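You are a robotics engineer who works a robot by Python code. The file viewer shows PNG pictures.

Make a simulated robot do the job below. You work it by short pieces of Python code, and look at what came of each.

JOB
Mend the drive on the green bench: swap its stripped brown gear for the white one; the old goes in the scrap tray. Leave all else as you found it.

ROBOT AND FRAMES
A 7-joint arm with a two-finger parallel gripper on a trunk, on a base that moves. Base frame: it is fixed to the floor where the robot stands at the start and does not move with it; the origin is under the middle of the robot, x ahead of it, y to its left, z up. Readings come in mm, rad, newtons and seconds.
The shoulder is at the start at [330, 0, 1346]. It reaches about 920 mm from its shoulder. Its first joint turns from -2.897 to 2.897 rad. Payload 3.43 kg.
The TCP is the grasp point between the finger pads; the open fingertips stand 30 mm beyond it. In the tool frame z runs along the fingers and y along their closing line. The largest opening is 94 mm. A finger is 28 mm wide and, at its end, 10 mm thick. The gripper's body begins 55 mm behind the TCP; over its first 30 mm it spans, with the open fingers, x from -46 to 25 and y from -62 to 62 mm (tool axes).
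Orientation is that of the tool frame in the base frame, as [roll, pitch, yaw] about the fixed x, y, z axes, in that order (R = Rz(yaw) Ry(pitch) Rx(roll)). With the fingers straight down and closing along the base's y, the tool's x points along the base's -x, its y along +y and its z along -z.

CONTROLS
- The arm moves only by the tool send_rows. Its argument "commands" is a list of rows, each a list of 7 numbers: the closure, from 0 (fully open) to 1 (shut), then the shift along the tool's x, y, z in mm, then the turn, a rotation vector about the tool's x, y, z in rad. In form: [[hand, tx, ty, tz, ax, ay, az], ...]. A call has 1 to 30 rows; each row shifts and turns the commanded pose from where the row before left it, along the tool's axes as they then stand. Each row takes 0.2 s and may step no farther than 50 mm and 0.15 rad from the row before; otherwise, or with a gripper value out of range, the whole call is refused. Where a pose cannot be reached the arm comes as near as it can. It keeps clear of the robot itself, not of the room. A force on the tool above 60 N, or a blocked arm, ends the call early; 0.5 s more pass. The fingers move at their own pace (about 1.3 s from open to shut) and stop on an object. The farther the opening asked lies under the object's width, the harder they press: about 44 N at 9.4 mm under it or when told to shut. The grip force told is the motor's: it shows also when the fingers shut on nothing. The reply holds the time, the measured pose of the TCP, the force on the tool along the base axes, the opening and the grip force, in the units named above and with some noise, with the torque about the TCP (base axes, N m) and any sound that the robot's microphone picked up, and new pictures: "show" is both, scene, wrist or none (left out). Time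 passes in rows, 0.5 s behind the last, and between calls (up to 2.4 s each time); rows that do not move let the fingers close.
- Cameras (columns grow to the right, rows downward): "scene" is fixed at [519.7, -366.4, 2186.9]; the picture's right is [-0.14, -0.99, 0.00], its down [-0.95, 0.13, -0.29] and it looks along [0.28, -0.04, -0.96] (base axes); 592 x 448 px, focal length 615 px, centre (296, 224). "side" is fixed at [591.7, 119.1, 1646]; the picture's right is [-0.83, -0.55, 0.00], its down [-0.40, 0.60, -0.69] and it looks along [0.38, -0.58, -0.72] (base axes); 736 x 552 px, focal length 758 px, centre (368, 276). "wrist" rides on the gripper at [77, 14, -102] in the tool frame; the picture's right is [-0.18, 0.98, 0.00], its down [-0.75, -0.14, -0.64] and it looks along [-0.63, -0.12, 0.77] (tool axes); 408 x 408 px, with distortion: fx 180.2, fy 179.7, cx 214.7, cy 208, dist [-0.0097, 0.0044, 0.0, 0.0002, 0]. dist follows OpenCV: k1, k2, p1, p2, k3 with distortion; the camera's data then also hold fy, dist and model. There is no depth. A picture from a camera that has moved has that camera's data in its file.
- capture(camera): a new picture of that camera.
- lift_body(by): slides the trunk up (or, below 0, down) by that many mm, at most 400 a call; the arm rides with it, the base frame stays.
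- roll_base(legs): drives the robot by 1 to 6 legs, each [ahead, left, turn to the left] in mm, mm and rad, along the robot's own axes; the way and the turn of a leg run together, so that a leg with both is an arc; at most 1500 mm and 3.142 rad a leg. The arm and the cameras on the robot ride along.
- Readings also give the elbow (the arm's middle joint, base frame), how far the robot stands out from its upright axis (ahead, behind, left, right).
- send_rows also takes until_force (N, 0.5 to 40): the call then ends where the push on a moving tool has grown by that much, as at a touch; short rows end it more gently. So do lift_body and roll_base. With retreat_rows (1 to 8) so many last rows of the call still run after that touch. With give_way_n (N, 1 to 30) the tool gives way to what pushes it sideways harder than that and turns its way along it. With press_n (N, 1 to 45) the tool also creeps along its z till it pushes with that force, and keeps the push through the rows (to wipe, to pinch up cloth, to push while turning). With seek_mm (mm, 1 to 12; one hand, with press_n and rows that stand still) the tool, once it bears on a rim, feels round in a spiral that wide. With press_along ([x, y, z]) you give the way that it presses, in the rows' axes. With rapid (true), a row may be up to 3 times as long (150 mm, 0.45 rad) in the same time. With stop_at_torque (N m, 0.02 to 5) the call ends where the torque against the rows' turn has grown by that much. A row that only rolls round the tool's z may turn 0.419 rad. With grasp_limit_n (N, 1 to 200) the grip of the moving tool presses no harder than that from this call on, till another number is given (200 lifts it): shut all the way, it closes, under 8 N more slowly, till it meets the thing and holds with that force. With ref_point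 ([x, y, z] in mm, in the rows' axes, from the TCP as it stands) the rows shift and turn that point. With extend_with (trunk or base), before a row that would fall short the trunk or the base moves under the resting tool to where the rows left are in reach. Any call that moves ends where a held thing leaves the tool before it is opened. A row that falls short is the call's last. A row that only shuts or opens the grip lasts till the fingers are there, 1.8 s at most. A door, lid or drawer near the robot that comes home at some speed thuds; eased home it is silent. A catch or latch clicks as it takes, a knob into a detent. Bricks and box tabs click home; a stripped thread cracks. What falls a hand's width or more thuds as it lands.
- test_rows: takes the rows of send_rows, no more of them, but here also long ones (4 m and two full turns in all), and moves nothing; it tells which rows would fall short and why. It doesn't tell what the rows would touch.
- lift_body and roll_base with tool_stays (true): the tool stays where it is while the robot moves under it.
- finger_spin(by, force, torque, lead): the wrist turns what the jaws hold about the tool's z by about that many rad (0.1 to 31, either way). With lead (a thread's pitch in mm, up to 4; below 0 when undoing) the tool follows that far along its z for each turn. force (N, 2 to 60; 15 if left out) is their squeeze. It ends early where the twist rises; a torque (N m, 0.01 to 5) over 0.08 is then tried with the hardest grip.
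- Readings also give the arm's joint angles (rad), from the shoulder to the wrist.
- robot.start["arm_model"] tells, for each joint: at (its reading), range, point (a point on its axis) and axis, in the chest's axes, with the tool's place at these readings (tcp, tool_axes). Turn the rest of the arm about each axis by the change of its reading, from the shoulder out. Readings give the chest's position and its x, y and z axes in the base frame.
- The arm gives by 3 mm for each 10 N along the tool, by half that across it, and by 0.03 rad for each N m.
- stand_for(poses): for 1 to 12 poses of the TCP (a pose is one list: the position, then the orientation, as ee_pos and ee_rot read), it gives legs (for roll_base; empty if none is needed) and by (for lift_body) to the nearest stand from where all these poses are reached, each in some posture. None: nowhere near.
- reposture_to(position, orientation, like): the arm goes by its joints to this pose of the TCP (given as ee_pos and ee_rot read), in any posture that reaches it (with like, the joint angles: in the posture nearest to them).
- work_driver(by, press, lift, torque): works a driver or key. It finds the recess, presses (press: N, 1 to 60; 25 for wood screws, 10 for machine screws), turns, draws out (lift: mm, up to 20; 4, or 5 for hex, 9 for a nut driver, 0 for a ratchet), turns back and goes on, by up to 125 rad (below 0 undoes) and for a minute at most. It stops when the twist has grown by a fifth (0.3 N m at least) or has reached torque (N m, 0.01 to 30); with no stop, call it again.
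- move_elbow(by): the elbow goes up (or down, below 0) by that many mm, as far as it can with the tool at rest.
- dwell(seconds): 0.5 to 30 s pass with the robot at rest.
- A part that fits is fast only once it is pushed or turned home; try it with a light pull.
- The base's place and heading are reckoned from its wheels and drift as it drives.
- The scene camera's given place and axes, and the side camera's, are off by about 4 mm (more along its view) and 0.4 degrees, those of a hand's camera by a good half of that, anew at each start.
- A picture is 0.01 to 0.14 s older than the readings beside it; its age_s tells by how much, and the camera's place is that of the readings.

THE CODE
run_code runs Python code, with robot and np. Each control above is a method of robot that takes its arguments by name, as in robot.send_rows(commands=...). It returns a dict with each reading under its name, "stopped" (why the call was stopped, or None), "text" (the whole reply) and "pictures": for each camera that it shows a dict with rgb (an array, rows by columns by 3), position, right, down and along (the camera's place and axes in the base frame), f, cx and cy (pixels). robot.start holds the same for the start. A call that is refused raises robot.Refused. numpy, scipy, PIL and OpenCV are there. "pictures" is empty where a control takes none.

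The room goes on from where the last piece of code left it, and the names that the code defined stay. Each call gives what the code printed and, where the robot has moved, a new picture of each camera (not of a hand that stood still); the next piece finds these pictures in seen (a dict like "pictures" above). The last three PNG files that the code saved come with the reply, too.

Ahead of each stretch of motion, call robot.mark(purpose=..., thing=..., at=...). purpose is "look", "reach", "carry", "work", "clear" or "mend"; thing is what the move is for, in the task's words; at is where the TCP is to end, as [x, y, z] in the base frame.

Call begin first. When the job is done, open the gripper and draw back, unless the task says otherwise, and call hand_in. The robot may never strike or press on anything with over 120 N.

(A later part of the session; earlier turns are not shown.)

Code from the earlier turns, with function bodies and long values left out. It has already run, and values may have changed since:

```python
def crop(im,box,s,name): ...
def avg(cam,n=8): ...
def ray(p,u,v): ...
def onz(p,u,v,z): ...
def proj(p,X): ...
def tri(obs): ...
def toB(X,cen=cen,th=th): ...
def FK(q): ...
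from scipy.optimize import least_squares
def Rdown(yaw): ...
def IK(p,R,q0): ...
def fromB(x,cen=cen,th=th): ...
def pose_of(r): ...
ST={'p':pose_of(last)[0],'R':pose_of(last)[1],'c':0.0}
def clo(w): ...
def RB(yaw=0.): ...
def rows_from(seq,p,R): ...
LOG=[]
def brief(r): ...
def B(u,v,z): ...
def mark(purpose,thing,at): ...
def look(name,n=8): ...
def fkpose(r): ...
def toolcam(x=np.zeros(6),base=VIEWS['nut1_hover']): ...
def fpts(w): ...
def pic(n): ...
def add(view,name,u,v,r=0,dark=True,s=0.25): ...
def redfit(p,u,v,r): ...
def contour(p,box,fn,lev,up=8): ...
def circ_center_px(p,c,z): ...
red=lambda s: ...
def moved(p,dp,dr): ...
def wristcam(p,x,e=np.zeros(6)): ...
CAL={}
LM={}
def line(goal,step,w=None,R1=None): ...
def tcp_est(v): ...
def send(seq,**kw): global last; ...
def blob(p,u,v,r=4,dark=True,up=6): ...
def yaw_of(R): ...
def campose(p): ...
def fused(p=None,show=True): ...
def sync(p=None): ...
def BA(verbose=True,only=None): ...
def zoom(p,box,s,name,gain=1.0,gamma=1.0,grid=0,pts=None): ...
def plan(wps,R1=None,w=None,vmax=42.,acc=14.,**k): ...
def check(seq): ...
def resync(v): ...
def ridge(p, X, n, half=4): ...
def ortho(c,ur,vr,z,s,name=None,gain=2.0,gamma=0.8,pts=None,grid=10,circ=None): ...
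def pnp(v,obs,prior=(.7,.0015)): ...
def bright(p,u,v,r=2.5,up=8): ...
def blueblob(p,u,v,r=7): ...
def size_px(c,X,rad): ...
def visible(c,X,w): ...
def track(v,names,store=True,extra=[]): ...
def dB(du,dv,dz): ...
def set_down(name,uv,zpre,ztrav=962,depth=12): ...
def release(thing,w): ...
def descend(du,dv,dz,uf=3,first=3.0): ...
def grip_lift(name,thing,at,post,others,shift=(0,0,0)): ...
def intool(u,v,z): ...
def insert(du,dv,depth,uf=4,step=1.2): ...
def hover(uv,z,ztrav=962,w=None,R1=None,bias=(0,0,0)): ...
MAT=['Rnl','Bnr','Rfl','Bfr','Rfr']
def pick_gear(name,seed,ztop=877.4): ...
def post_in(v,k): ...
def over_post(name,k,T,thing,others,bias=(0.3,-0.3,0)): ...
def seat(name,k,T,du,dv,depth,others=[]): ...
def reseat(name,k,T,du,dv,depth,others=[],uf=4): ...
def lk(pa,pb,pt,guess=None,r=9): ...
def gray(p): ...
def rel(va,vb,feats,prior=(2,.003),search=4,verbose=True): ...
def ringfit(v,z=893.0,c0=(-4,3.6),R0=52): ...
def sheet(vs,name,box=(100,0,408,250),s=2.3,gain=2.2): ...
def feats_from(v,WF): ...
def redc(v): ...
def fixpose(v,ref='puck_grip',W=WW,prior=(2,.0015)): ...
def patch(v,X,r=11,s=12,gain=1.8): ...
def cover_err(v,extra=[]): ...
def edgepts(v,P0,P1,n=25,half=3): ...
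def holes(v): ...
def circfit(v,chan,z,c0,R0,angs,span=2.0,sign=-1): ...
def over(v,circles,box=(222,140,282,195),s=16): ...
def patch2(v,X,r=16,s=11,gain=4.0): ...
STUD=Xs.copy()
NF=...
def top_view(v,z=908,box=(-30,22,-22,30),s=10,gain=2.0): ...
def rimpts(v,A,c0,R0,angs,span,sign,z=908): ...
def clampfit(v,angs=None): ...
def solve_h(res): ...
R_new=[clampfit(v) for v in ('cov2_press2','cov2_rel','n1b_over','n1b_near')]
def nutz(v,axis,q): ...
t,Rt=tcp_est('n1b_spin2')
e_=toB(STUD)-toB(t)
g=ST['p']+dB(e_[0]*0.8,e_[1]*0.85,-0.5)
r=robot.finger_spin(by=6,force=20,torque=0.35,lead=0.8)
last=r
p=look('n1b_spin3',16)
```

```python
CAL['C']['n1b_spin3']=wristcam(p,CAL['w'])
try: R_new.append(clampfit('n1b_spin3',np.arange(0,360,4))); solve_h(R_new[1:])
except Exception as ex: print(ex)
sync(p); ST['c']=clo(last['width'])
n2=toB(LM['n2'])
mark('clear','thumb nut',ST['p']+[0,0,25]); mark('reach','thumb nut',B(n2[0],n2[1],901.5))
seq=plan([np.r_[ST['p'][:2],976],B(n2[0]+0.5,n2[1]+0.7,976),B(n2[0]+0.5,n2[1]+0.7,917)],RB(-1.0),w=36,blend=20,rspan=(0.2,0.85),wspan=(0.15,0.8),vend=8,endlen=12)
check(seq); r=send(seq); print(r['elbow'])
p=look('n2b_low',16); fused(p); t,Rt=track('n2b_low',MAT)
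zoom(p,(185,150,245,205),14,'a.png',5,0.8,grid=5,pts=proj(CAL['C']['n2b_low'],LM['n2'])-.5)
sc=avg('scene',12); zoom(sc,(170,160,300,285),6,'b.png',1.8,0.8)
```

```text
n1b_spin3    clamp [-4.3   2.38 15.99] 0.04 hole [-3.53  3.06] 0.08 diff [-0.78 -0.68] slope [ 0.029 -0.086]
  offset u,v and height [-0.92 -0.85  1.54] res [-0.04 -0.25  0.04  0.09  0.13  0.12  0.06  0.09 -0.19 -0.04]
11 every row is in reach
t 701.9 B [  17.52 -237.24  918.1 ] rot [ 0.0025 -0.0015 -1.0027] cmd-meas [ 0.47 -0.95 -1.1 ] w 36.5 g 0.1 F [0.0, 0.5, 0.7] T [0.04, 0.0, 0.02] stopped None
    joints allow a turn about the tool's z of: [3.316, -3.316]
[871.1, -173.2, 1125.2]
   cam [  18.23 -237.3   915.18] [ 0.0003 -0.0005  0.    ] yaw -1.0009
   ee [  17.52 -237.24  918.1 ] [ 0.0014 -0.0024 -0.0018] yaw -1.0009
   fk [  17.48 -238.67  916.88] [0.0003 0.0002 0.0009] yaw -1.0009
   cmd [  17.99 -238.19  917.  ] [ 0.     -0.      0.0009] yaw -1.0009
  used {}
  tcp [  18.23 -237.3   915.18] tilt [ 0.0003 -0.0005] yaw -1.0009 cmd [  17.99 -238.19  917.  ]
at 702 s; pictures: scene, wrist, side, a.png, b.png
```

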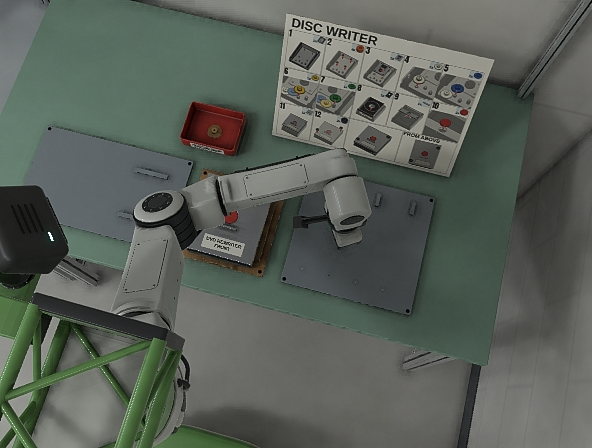

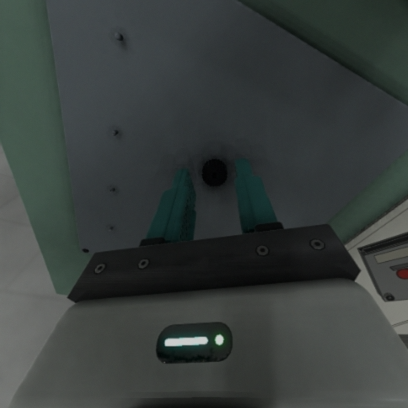

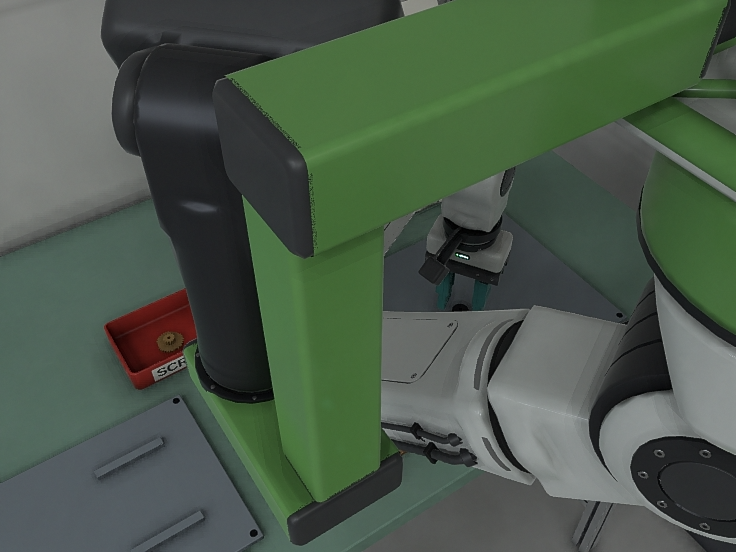

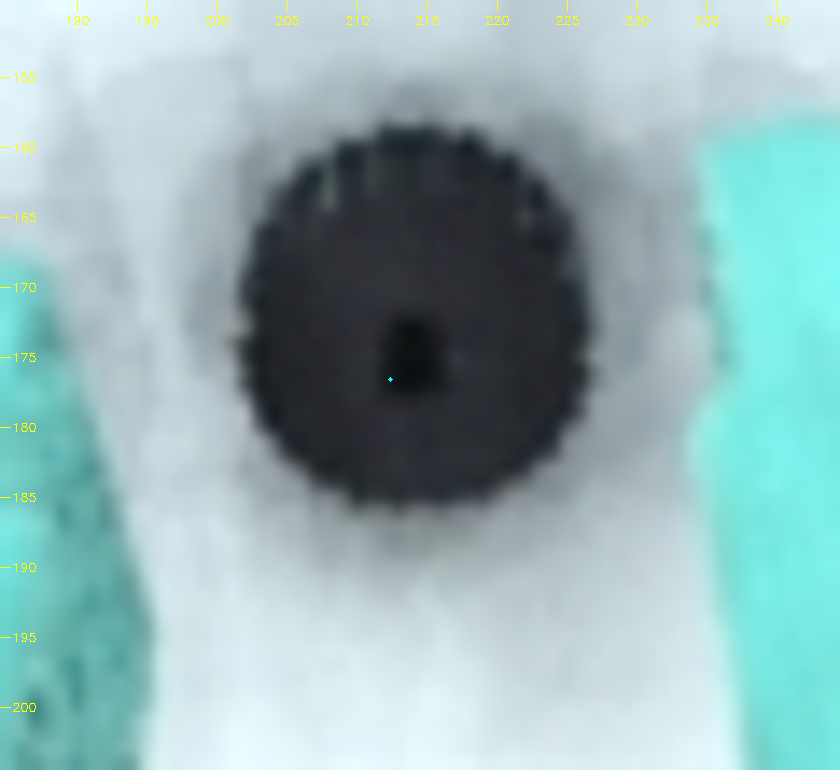

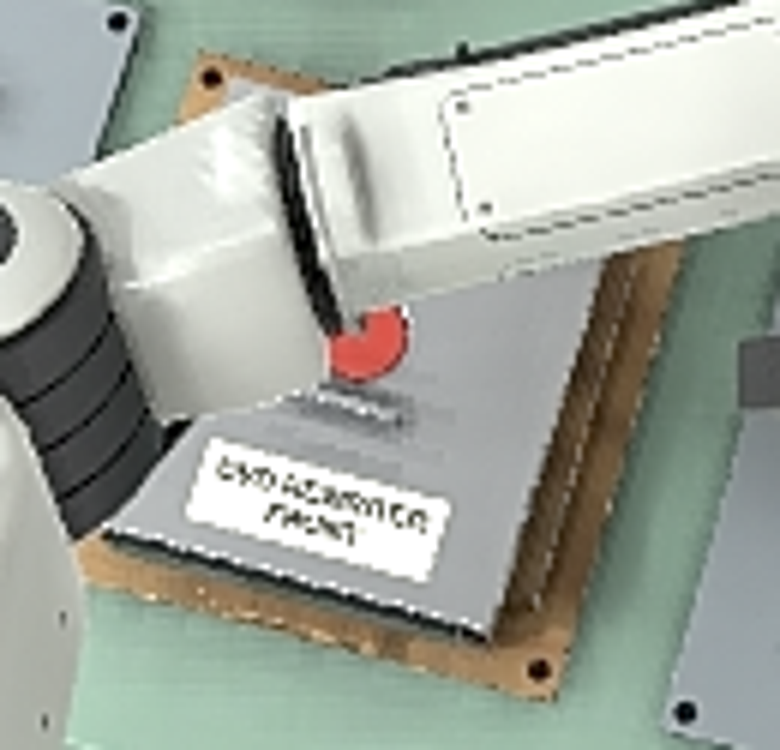

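```python
q=blob(p,213.8,174.9,4); off=intool(*q,35.8); print(q,off.round(2))
a=ST['p'].copy(); c0=ST['c']; sh=ST['R']@np.array([off[0]*.5,off[1]*.5,0]); dz=-(35.8-21.3)
seq=[(a+sh*f+[0,0,dz*z],ST['R'],c0+(clo(30)-c0)*g) for f,z,g in [(.6,.1,0),(1,.28,0),(1,.47,0),(1,.66,.3),(1,.84,.7),(1,1,1)]]
r=send(seq,until_force=3)
p=look('n2b_pre',16); fused(p)
d,rv=rel('n2b_low','n2b_pre',[((119,37),870,8),((117,132),870,6),((113,189),870,5),((86,250),867.5,4),((214,175),880,(15,13))],verbose=False)
t,Rt=tcp_est('n2b_pre'); q=blob(p,213.5,184.5,4); print(q,intool(*q,t[2]-880+0.6).round(2))
zoom(p,(185,150,245,205),14,'a.png',5,0.8,grid=5,pts=[q])
```

```text
(np.float64(213.97018779342721), np.float64(175.08262910798123)) [-0.13  0.08 35.8 ]
t 703.8 B [  16.93 -237.38  902.6 ] rot [ 0.0012  0.0018 -0.9997] cmd-meas [ 1.13 -0.84 -0.1 ] w 31.3 g 0.0 F [0.7, -0.4, -0.7] T [0.02, 0.03, 0.01] stopped None
    joints allow a turn about the tool's z of: [3.316, -3.491]
   cam [  18.24 -238.8   901.56] [ 0.0044 -0.0009  0.    ] yaw -1.001
   ee [  16.93 -237.38  902.6 ] [0.0019 0.0009 0.0013] yaw -1.001
   fk [  16.48 -239.05  902.22] [0.0027 0.001  0.001 ] yaw -1.001
   cmd [  18.06 -238.23  902.5 ] [ 0.    -0.     0.001] yaw -1.001
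pnp n2b_pre [0.0523, 1.1753, -0.3196, 0.0001, -0.001, -0.0003] max res px 0.32
pnp n2b_pre [0.0597, 1.1907, -0.3603, 0.0001, -0.0008, -0.0002] max res px 0.31
to ref (du,dv,dz) [ 0.34  0.35 13.98] rot (tool) [ 0.0018 -0.0039 -0.0003] ref [  18.23 -237.3   915.18] cur [  17.89 -237.65  901.19]
(np.float64(214.64861578750467), np.float64(184.40301159745604)) [-0.84  0.55 21.79]
at 704 s; pictures: scene, wrist, side, a.png
```

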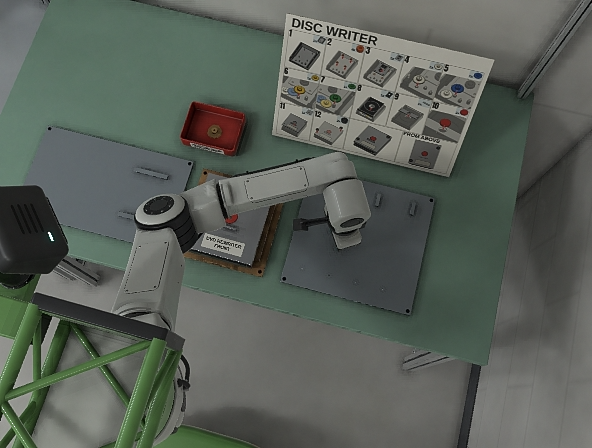

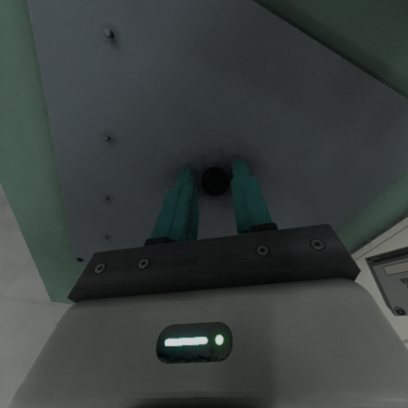

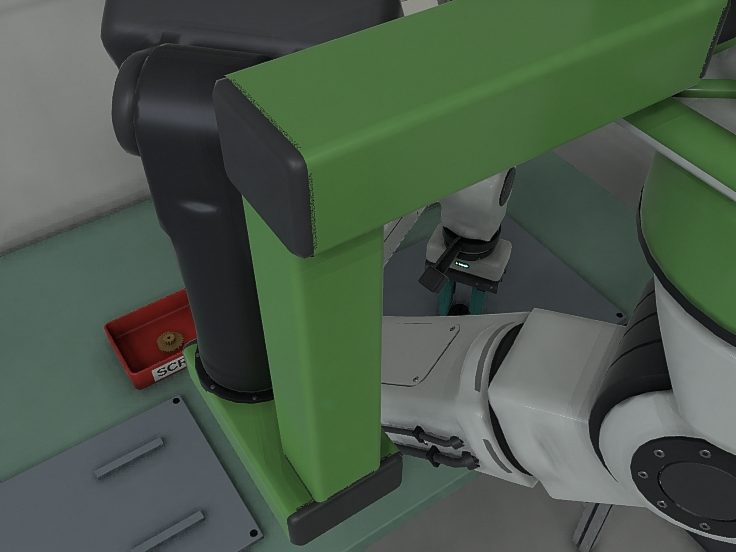

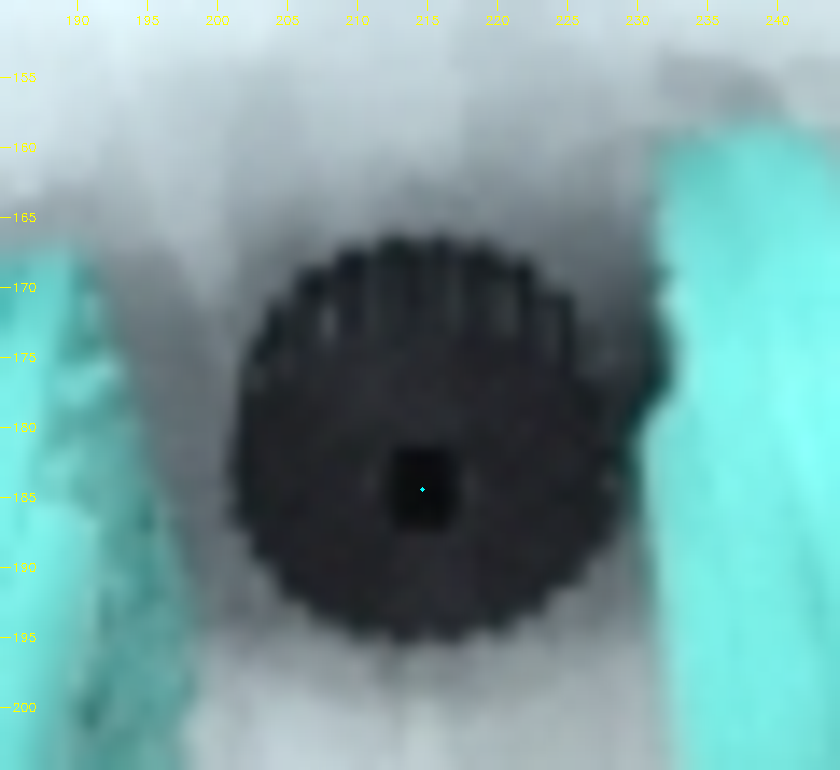

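```python
g=ST['p']+ST['R']@np.array([-0.4,0.3,0])
r=send([(g,ST['R'],clo(30)),(g,ST['R'],1.0)],grasp_limit_n=20)
p=look('n2b_grip',16); q=blob(p,213.8,184.2,4); NIN=intool(*q,21.5); print(np.round(q,2),NIN.round(2))
assert 19<r['width']<23
SNn=np.array([-75.0,67.3,917.5])
mark('carry','thumb nut',B(SNn[0],SNn[1],945.5))
seq=plan([np.r_[ST['p'][:2],977],B(SNn[0],SNn[1],977)],blend=25,vend=5,endlen=10)
check(seq); r=send(seq)
p=look('n2b_over',16); t,Rt=track('n2b_over',['Bnl','Bfl','Lnr','Bfr','Bnr']+[k for k in LM if k.startswith('Lf')])
c=CAL['C']['n2b_over']
zoom(p,(190,140,240,200),16,'a.png',2.2,0.8,grid=5,pts=proj(c,[B(*SNn),B(SNn[0],SNn[1],908)])-.5)
zoom(p,(100,20,408,240),3.4,'b.png',2.0,0.8,grid=20)
```

```text
t 705.3 B [  18.21 -237.06  902.7 ] rot [ 0.0016  0.0047 -0.9997] cmd-meas [ 0.32 -1.34 -0.2 ] w 20.7 g 16.7 F [-0.4, 0.9, 0.6] T [-0.01, 0.01, 0.0] stopped None
    joints allow a turn about the tool's z of: [3.316, -3.491]
[213.87 184.57] [-0.69 -0.07 21.5 ]
14 every row is in reach
t 708.5 B [-74.4   67.11 975.7 ] rot [-0.0001  0.0034 -0.9997] cmd-meas [-0.6   0.19  1.3 ] w 20.7 g 17.0 F [-0.5, -0.5, -0.2] T [0.01, 0.05, 0.0] stopped None
    joints allow a turn about the tool's z of: [2.094, -3.491]
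   blob off 216.6 63.6 215.1 64.5
pnp n2b_over [1.1109, 0.5488, -0.5702, 0.0008, -0.0006, 0.0007] max res px 0.13
pnp n2b_over [1.2319, 0.5058, -0.674, 0.0009, -0.0006, 0.0006] max res px 0.12
  used {'Bnl': [0.0, -0.0], 'Bfl': [-0.0, -0.1], 'Lnr': [0.1, 0.0], 'Lfr': [-0.0, -0.0]}
  tcp [-73.7   67.   976.61] tilt [0.0027 0.0034] yaw -1.0017 cmd [-75.   67.3 977. ]
at 709 s; pictures: scene, wrist, side, a.png, b.png
```

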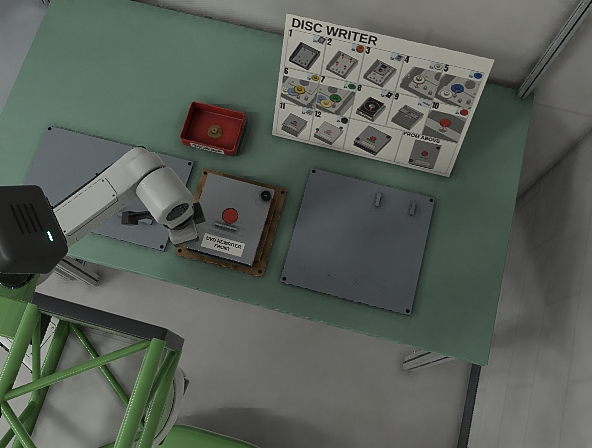

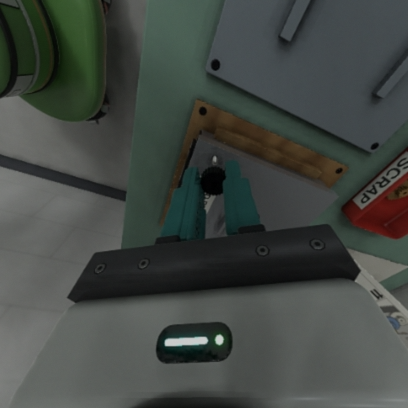

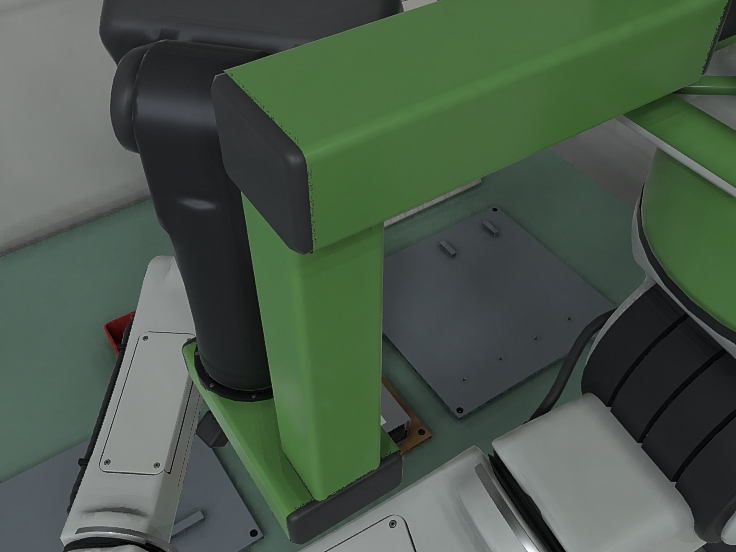

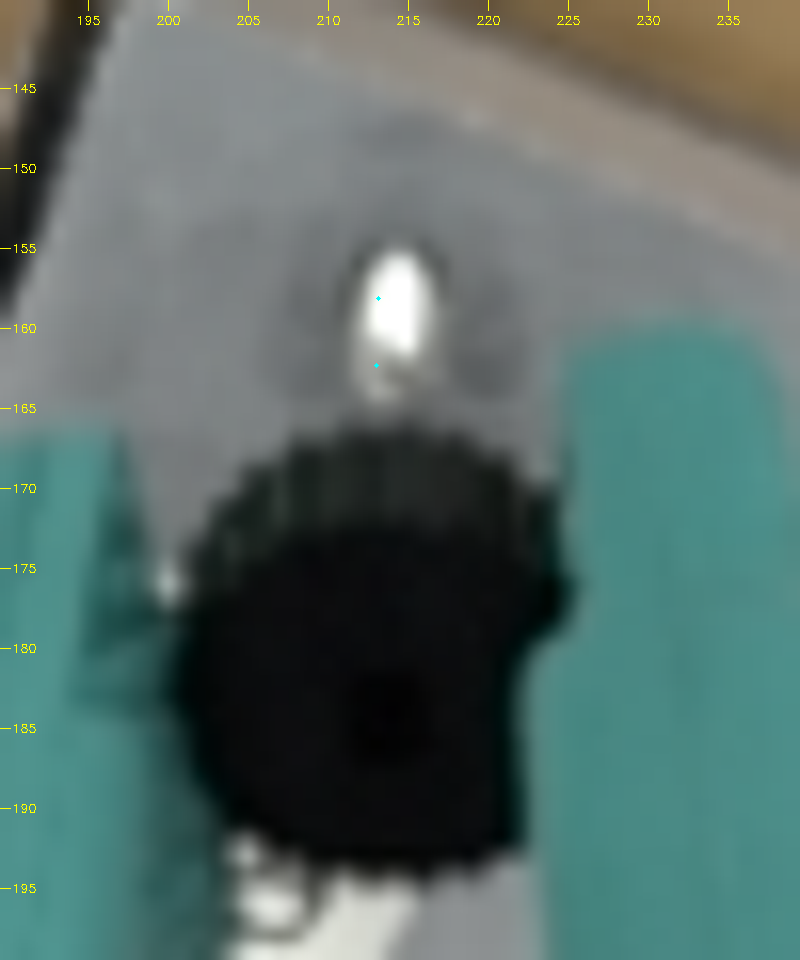

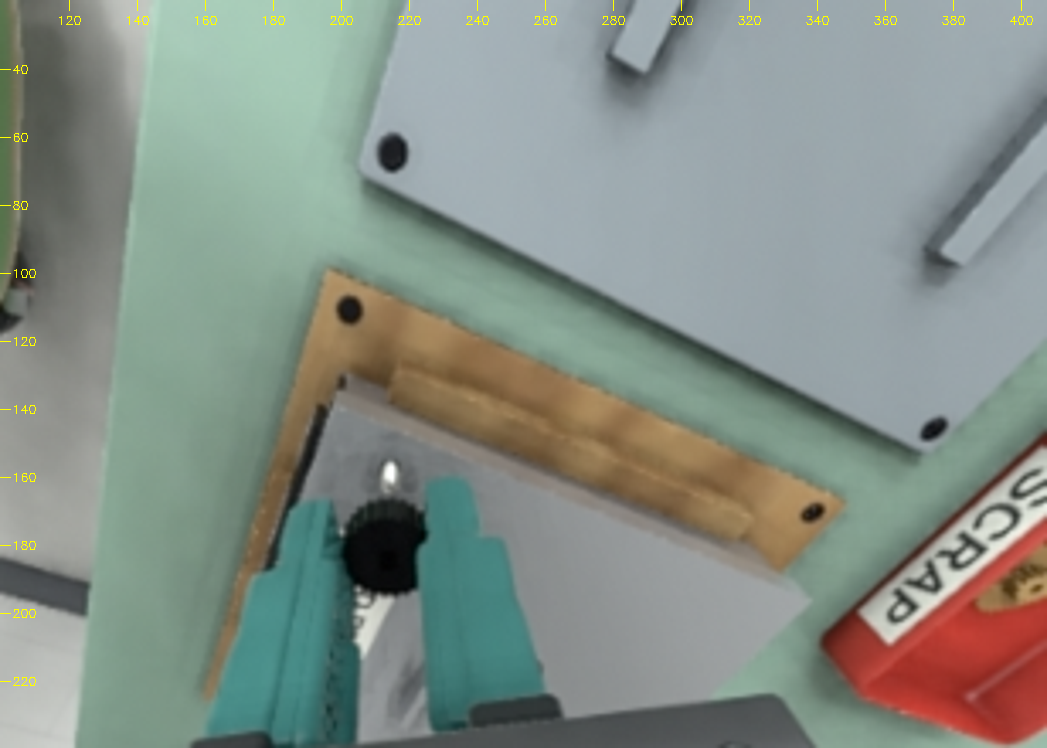

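```python
STUD2=onz(c,214.2+.5,162.4+.5,917.5); print('stud',toB(STUD2).round(2))
off=Rt.T@(STUD2-t); print('stud in tool',off.round(2),'nut',NIN.round(2))
e_=STUD2-(t+Rt@np.array([NIN[0],NIN[1],33.5])); print(toB(t+e_)-toB(t))
mark('work','thumb nut',np.r_[STUD2[:2],945.5])
a=ST['p'].copy(); sh=np.r_[e_[:2],0]*0.8+dB(0.5,0.2,0); dz=e_[2]+3.5
seq=[(a+sh*min(1,2*f)+[0,0,dz*f],ST['R'],1.0) for f in (.15,.4,.62,.78,.9,1)]
r=send(seq)
p=look('n2b_near',16)
NF2=[((215,64.5),867.5,8),((202.5,111),867.5,7),((374,145.5),867.5,6),((338.5,170),867.5,5),((284,36),874,9),((200,137),906,5)]
d,rv=rel('n2b_over','n2b_near',NF2); t,Rt=tcp_est('n2b_near'); off=Rt.T@(STUD2-t); print('stud in tool',off.round(2),'err',(off-NIN).round(2))
e_=STUD2-(t+Rt@np.array([NIN[0],NIN[1],33.5])); print((toB(t+e_)-toB(t)).round(2))
```

```text
stud [-73.9   67.66 917.5 ]
stud in tool [ 0.47  0.36 59.12] nut [-0.69 -0.07 21.5 ]
[ -0.37745939   1.23665732 -25.6061814 ]
t 710.0 B [-74.66  68.74 954.4 ] rot [ 0.0016  0.0047 -0.9997] cmd-meas [-0.15 -0.26  0.49] w 20.7 g 16.8 F [-0.3, -1.0, -0.5] T [0.02, -0.02, -0.02] stopped None
    joints allow a turn about the tool's z of: [2.269, -3.665]
pnp n2b_near [-0.3486, 0.2046, 0.5615, 0.0031, 0.0028, -0.0] max res px 0.77
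pnp n2b_near [-0.331, 0.2063, 0.5912, 0.0032, 0.0029, -0.0] max res px 0.78
[((215, 64.5), [-0.25, 0.13], np.float64(0.05)), ((202.5, 111), [-0.2, 0.14], np.float64(0.09)), ((374, 145.5), [0.14, 0.16], np.float64(0.1)), ((338.5, 170), [0.0, -0.02], np.float64(0.14)), ((284, 36), [0.02, 0.08], np.float64(0.11)), ((200, 137), [0.32, -0.78], np.float64(0.22))]
to ref (du,dv,dz) [-0.2  -0.56 21.51] rot (tool) [ 0.0001 -0.0024  0.0011] ref [-73.7   67.   976.61] cur [-73.51  67.56 955.1 ]
stud in tool [ 0.08 -0.18 37.6 ] err [ 0.78 -0.11 16.1 ]
[-0.53  0.61 -4.1 ]
at 710 s; pictures: scene, wrist, side
```

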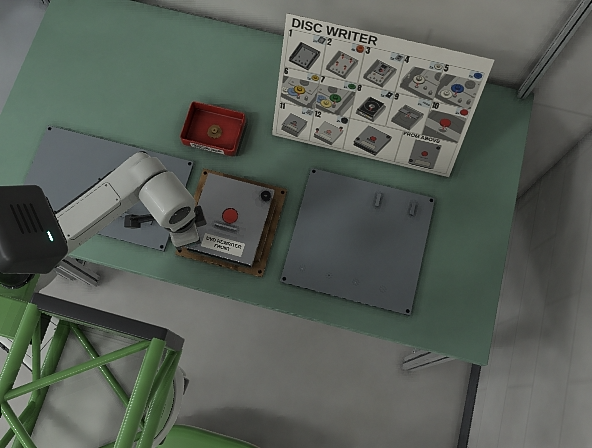

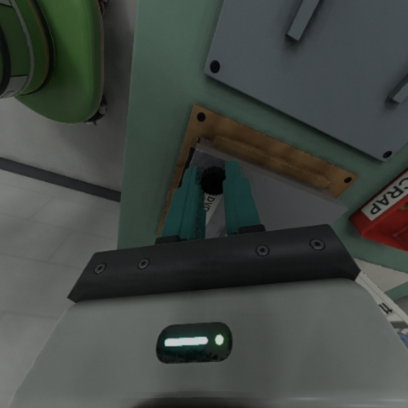

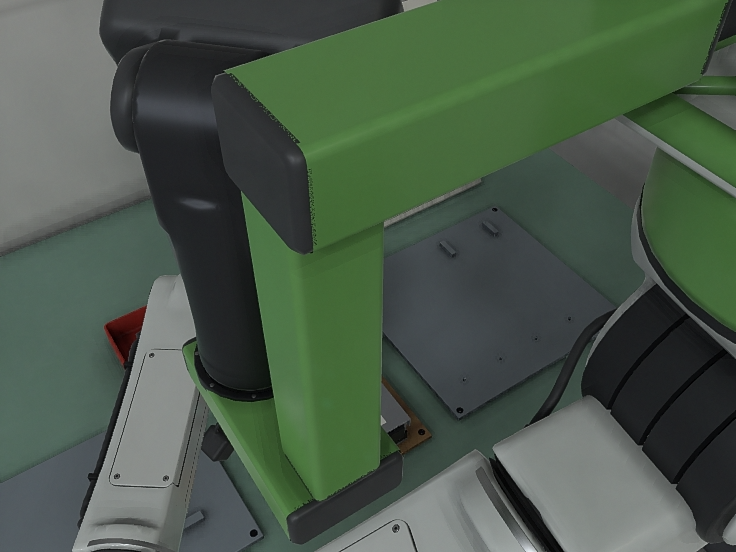

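```python
d,rv=rel('n2b_over','n2b_near',NF2[:5],prior=(2,.0015),verbose=False); t,Rt=tcp_est('n2b_near')
e_=STUD2-(t+Rt@np.array([NIN[0],NIN[1],33.5])); eb=toB(t+e_)-toB(t); print(eb.round(2)); assert np.hypot(*eb[:2])<1.8
r=insert(eb[0]*0.75,eb[1]*0.75,-eb[2]+9.5,uf=3,step=1.1)
p=look('n2b_in',16); d,rv=rel('n2b_over','n2b_in',NF2[:5],prior=(2,.0015),verbose=False); t,Rt=tcp_est('n2b_in'); off=Rt.T@(STUD2-t); print('stud in tool',off.round(2),'err',(off-NIN).round(2),'nut bottom',round(t[2]-33.5,1))
zoom(p,(190,150,240,200),16,'a.png',5,0.8,grid=5)
```

```text
pnp n2b_near [-0.5843, 0.8047, -0.3299, 0.0002, 0.0006, -0.0004] max res px 0.12
pnp n2b_near [-0.5812, 0.8059, -0.3236, 0.0002, 0.0006, -0.0004] max res px 0.12
to ref (du,dv,dz) [-0.04 -0.82 22.19] rot (tool) [0.0019 0.0009 0.0008] ref [-73.7   67.   976.61] cur [-73.66  67.82 954.42]
[-0.49  0.41 -3.42]
t 711.8 B [-74.83  68.13 953.4 ] rot [-0.0001  0.0034 -0.9997] cmd-meas [-0.34  0.67  0.  ] w 20.7 g 16.8 F [0.3, 0.7, 2.2] T [0.04, 0.04, 0.01] stopped stopped in row 6: the force on the tool changed by as much as was asked; the commanded pose now lies on the row's line, as far along as the tool got
    joints allow a turn about the tool's z of: [2.269, -3.665]
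    stopped in row 6: the force on the tool changed by as much as was asked; the commanded pose now lies on the row's line, as far along as the tool got
pnp n2b_in [-0.3826, -0.1875, 0.1176, -0.0, 0.0004, -0.0012] max res px 0.18
pnp n2b_in [-0.3833, -0.1887, 0.1138, -0.0, 0.0004, -0.0012] max res px 0.18
to ref (du,dv,dz) [ 0.69 -1.6  23.74] rot (tool) [ 0.0012 -0.0002  0.001 ] ref [-73.7   67.   976.61] cur [-74.39  68.6  952.87]
stud in tool [-1.18 -0.03 35.37] err [-0.49  0.03 13.87] nut bottom 919.4
at 712 s; pictures: scene, wrist, side, a.png
```

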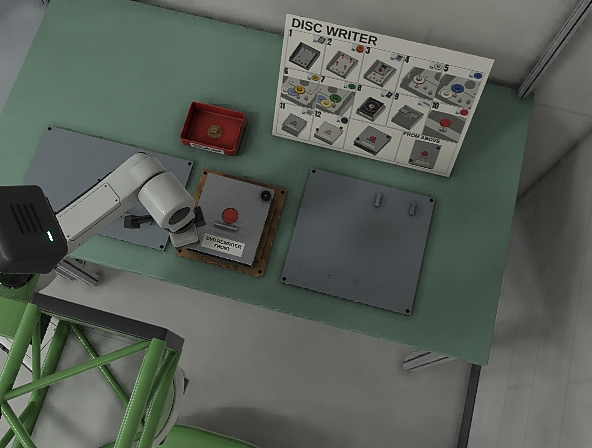

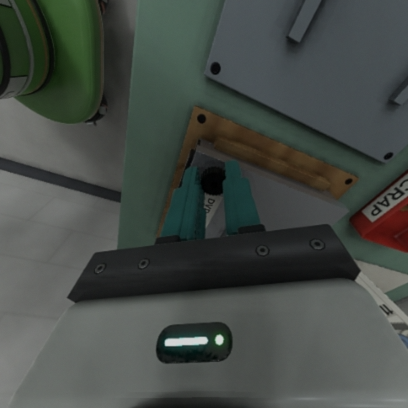

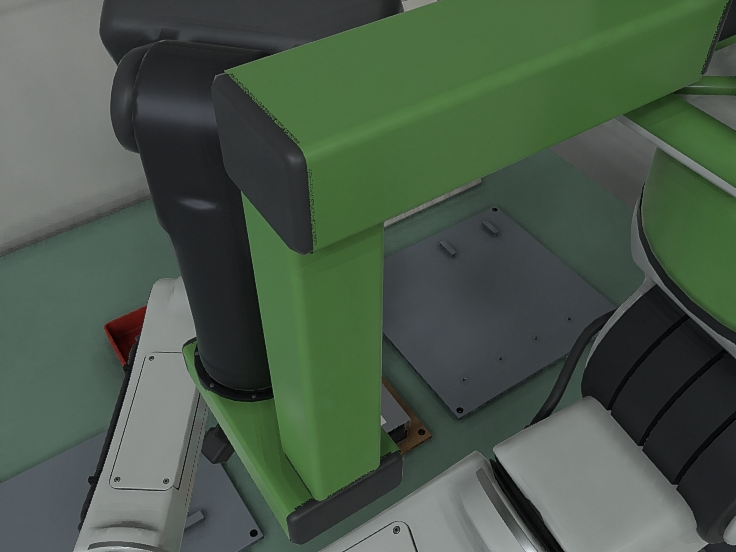

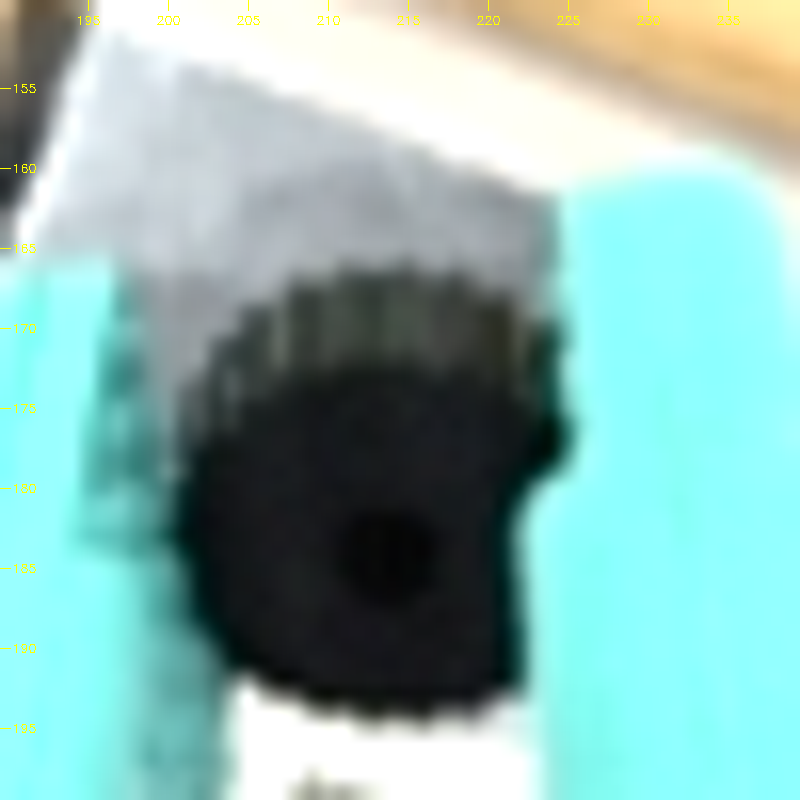

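```python
STUD2=onz(CAL['C']['n2b_over'],214.2+.5,163.35+.5,919.1); print(toB(STUD2).round(2))
NIN=intool(213.7,184.2,21.1); print(NIN.round(2),(Rt.T@(STUD2-t)-NIN).round(2))
a=ST['p'].copy(); sh=ST['R']@np.array([-1.05,0,0])
r=send([(a+sh*0.4+[0,0,0.9],ST['R'],1.0),(a+sh+[0,0,0.8],ST['R'],1.0)])
p=look('n2b_in2',16); d,rv=rel('n2b_over','n2b_in2',NF2[:5],prior=(2,.0015),verbose=False); t,Rt=tcp_est('n2b_in2'); off=Rt.T@(STUD2-t); print('err',(off-NIN).round(2))
```

```text
[-73.82  67.46 919.1 ]
[-0.07 -0.09 21.1 ] [-1.32  0.02 12.67]
t 712.6 B [-75.09  68.24 954.9 ] rot [-0.0001  0.0034 -0.9997] cmd-meas [ 0.49 -0.32 -0.7 ] w 20.7 g 16.9 F [-0.7, 0.1, -0.6] T [0.0, 0.0, 0.03] stopped None
    joints allow a turn about the tool's z of: [2.269, -3.665]
pnp n2b_in2 [-0.3063, -0.8491, 0.2171, 0.0, 0.0006, -0.0001] max res px 0.16
pnp n2b_in2 [-0.3099, -0.8562, 0.2078, 0.0, 0.0005, -0.0001] max res px 0.16
to ref (du,dv,dz) [ 0.21 -0.98 22.65] rot (tool) [ 0.0021 -0.0001  0.0003] ref [-73.7   67.   976.61] cur [-73.91  67.99 953.96]
err [-0.54 -0.08 13.76]
at 713 s; pictures: scene, wrist, side
```

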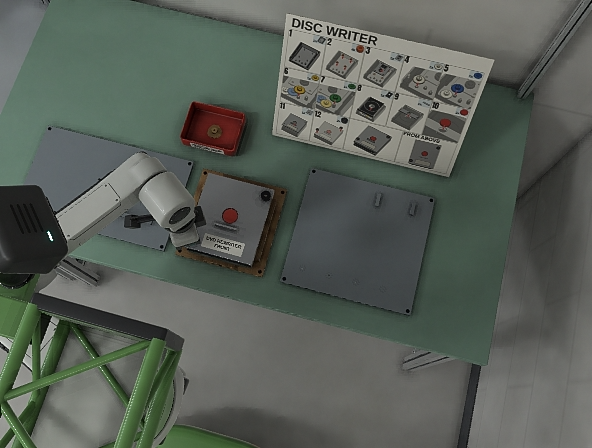

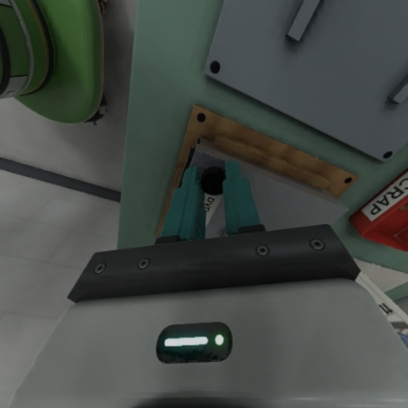

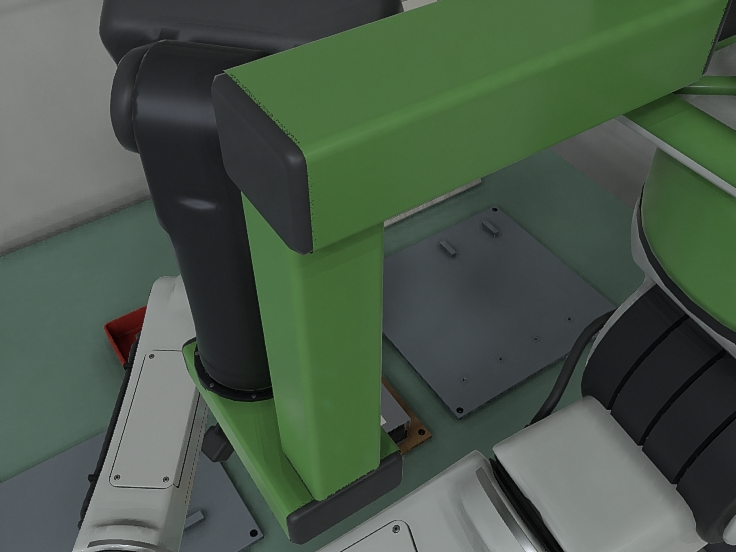

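```python
sb=toB(ST['p']+ST['R']@np.array([-0.65,-0.05,0]))-toB(ST['p'])
r=insert(sb[0],sb[1],12.5,uf=3.5,step=1.1)
p=look('n2b_in3',16); d,rv=rel('n2b_over','n2b_in3',NF2[:5],prior=(2,.0015),verbose=False); t,Rt=tcp_est('n2b_in3'); off=Rt.T@(STUD2-t); print('err',(off-NIN).round(2),'tcp z',t[2].round(1))
zoom(p,(190,150,240,200),16,'a.png',5,0.8,grid=5)
```

```text
t 714.1 B [-74.63  67.13 952.7 ] rot [ 0.0028 -0.0052 -1.0007] cmd-meas [0.33 0.21 0.  ] w 20.7 g 17.2 F [3.0, -0.5, 1.7] T [-0.01, -0.09, -0.03] stopped stopped in row 5: the force on the tool changed by as much as was asked; the commanded pose now lies on the row's line, as far along as the tool got
    joints allow a turn about the tool's z of: [2.269, -3.665]
    stopped in row 5: the force on the tool changed by as much as was asked; the commanded pose now lies on the row's line, as far along as the tool got
pnp n2b_in3 [-0.2037, 0.7318, 0.15, 0.0002, 0.0005, -0.0004] max res px 0.12
pnp n2b_in3 [-0.2026, 0.7387, 0.1651, 0.0002, 0.0005, -0.0004] max res px 0.13
to ref (du,dv,dz) [ 1.27 -0.66 24.31] rot (tool) [0.0075 0.0046 0.0012] ref [-73.7   67.   976.61] cur [-74.98  67.66 952.3 ]
err [-0.68  0.81 12.11] tcp z 952.3
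at 714 s; pictures: scene, wrist, side, a.png
```

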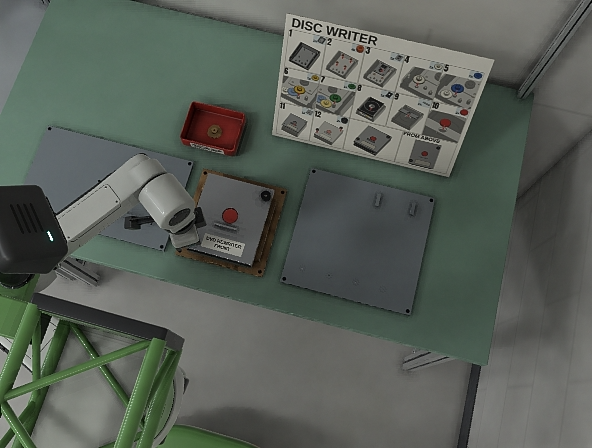

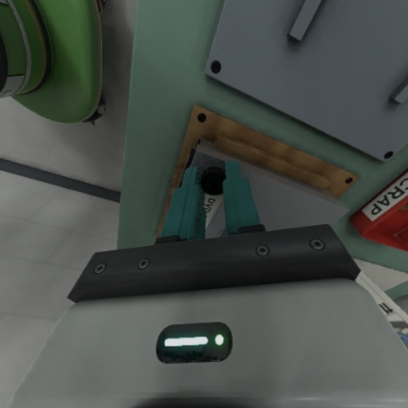

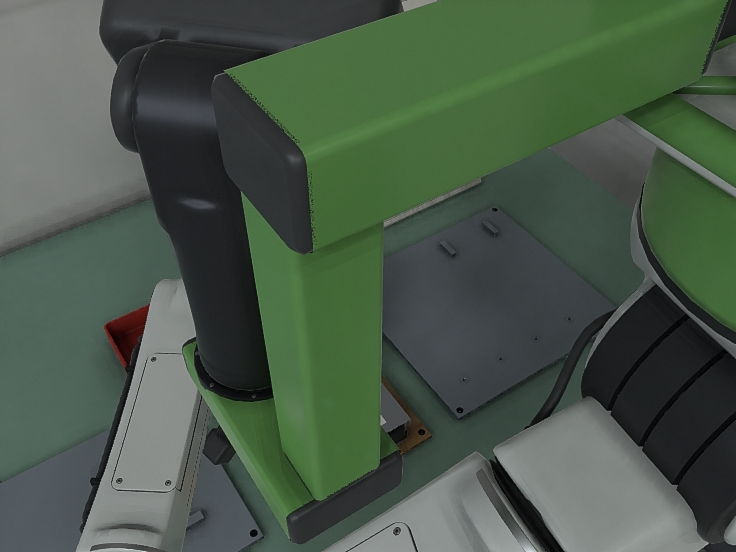

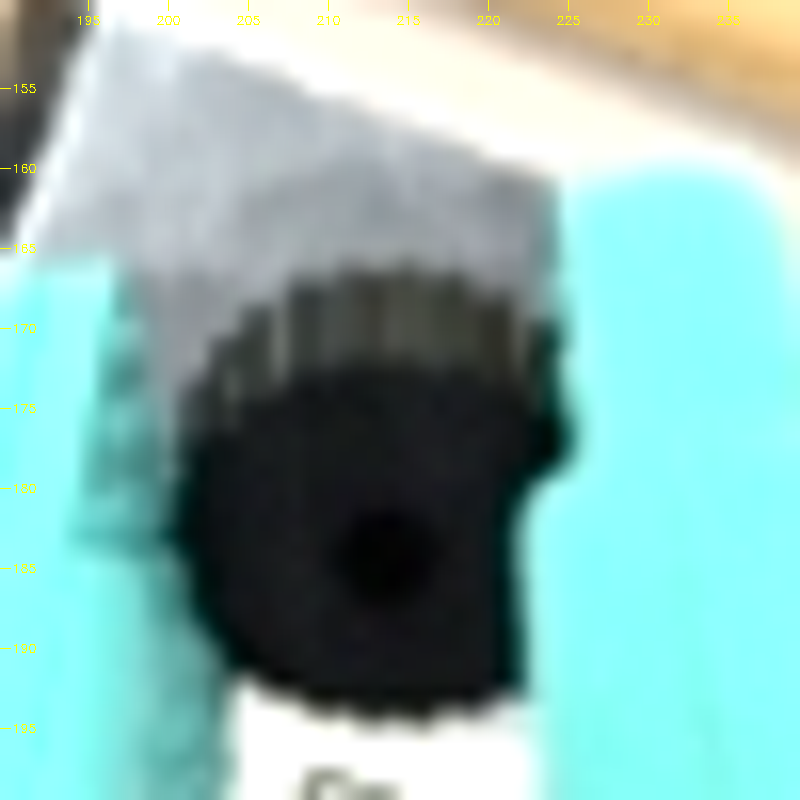

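```python
a=ST['p'].copy()
seq=[(a+dB(0.6,0.05,0),ST['R'],1.0),(a+dB(1.2,0.1,-0.2),ST['R'],1.0)]+[(a+dB(1.2,0.1,-z),ST['R'],1.0) for z in np.arange(1.0,11.1,1.0)]
r=send(seq,until_force=4.5)
p=look('n2b_in4',16); d,rv=rel('n2b_over','n2b_in4',NF2[:5],prior=(2,.0015),verbose=False); t,Rt=tcp_est('n2b_in4'); off=Rt.T@(STUD2-t); print('err',(off-NIN).round(2),'tcp z',t[2].round(1))
zoom(p,(190,150,240,200),16,'a.png',5,0.8,grid=5)
```

```text
t 717.1 B [-74.54  67.71 945.5 ] rot [-0.0006 -0.001  -1.0017] cmd-meas [ 1.45 -0.27  0.  ] w 20.7 g 17.0 F [0.5, -1.0, 1.2] T [0.02, 0.05, -0.05] stopped stopped in row 13: the force on the tool changed by as much as was asked; the commanded pose now lies on the row's line, as far along as the tool got
    joints allow a turn about the tool's z of: [2.269, -3.665]
    stopped in row 13: the force on the tool changed by as much as was asked; the commanded pose now lies on the row's line, as far along as the tool got
pnp n2b_in4 [1.2255, -0.1878, 0.4726, -0.0002, 0.0001, -0.0004] max res px 0.19
pnp n2b_in4 [1.2246, -0.1839, 0.4806, -0.0002, 0.0001, -0.0004] max res px 0.19
to ref (du,dv,dz) [-0.02 -0.53 31.39] rot (tool) [ 0.0018  0.0035 -0.0002] ref [-73.7   67.   976.61] cur [-73.68  67.54 945.22]
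err [ 0.09 -0.03  5.02] tcp z 945.2
at 717 s; pictures: scene, wrist, side, a.png
```

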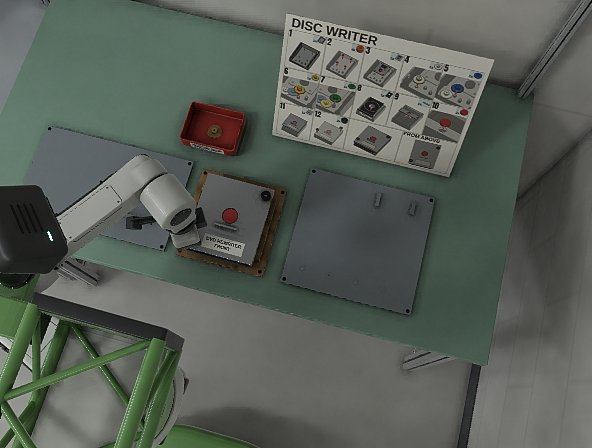

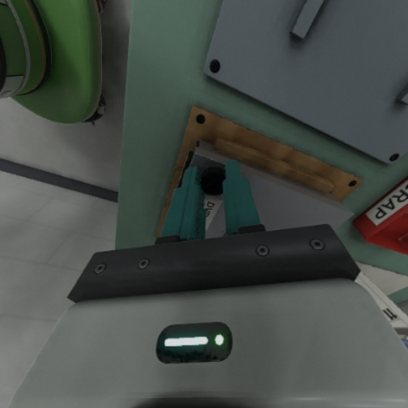

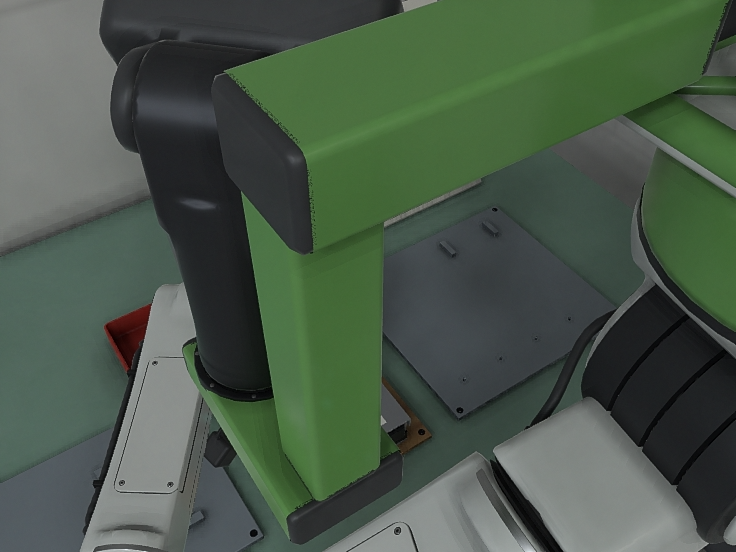

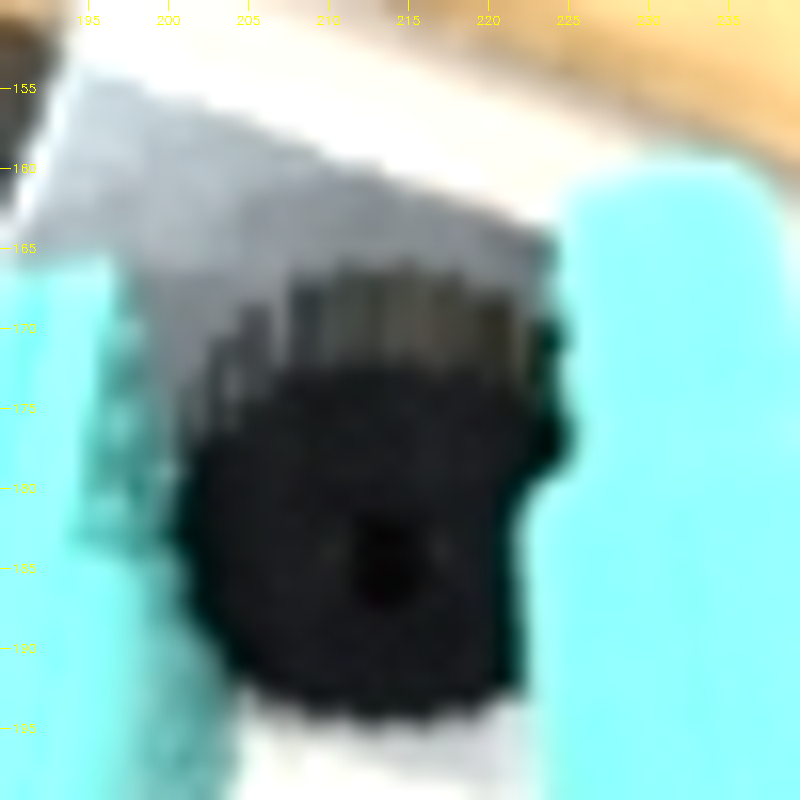

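```python
mark('work','thumb nut',np.r_[STUD2[:2],941.3])
r=robot.finger_spin(by=31,force=20,torque=0.35,lead=0.8); last=r; LOG.append(r); print(r['text'])
p=look('n2b_spin1',16); fused(p)
zoom(p,(185,150,245,205),14,'a.png',5,0.8,grid=5)
```

```text
clock: 783.5
ee_pos: [895.2, -187.9, 942.7]
ee_rot: [3.139, 0.007, -0.192]
wrist_force: [1.4, -0.4, 0.2]
mean force: [-0.14, 0.2, -0.42]
wrist_torque: [-0.01, 0.0, 0.0]
width: 32.8
grip_force: 0.0
joint angles: [-1.349, 1.342, 1.977, 2.023, -1.183, -1.323, 2.162]
elbow: [804.4, 114.9, 1246.4]
trunk travel left (down, up): [-538.0, 72.0]
robot x, y, heading: [259.5, -28.8, -0.401]
stands out: [751.0, 450.0, 417.0, 320.0]
chest position: [565.3, -155.8, 1341.4]
chest axes: [[0.921, -0.3895, -0.0002], [0.3895, 0.921, -0.0001], [0.0002, 0.0, 1.0]]
fingers rolled: 20.769
strokes: 8
   cam [-75.13  65.73 943.36] [-0.0002  0.0078  0.    ] yaw -2.9354
   ee [-76.59  66.63 942.7 ] [-0.0012  0.0074 -0.0003] yaw -2.9354
   fk [-76.87  67.33 943.29] [-0.0008  0.0065  0.0013] yaw -2.9354
   cmd [-73.09  67.44 945.5 ] [ 0.     -0.      1.9354] yaw -2.9354
at 784 s; pictures: scene, wrist, side, a.png
```

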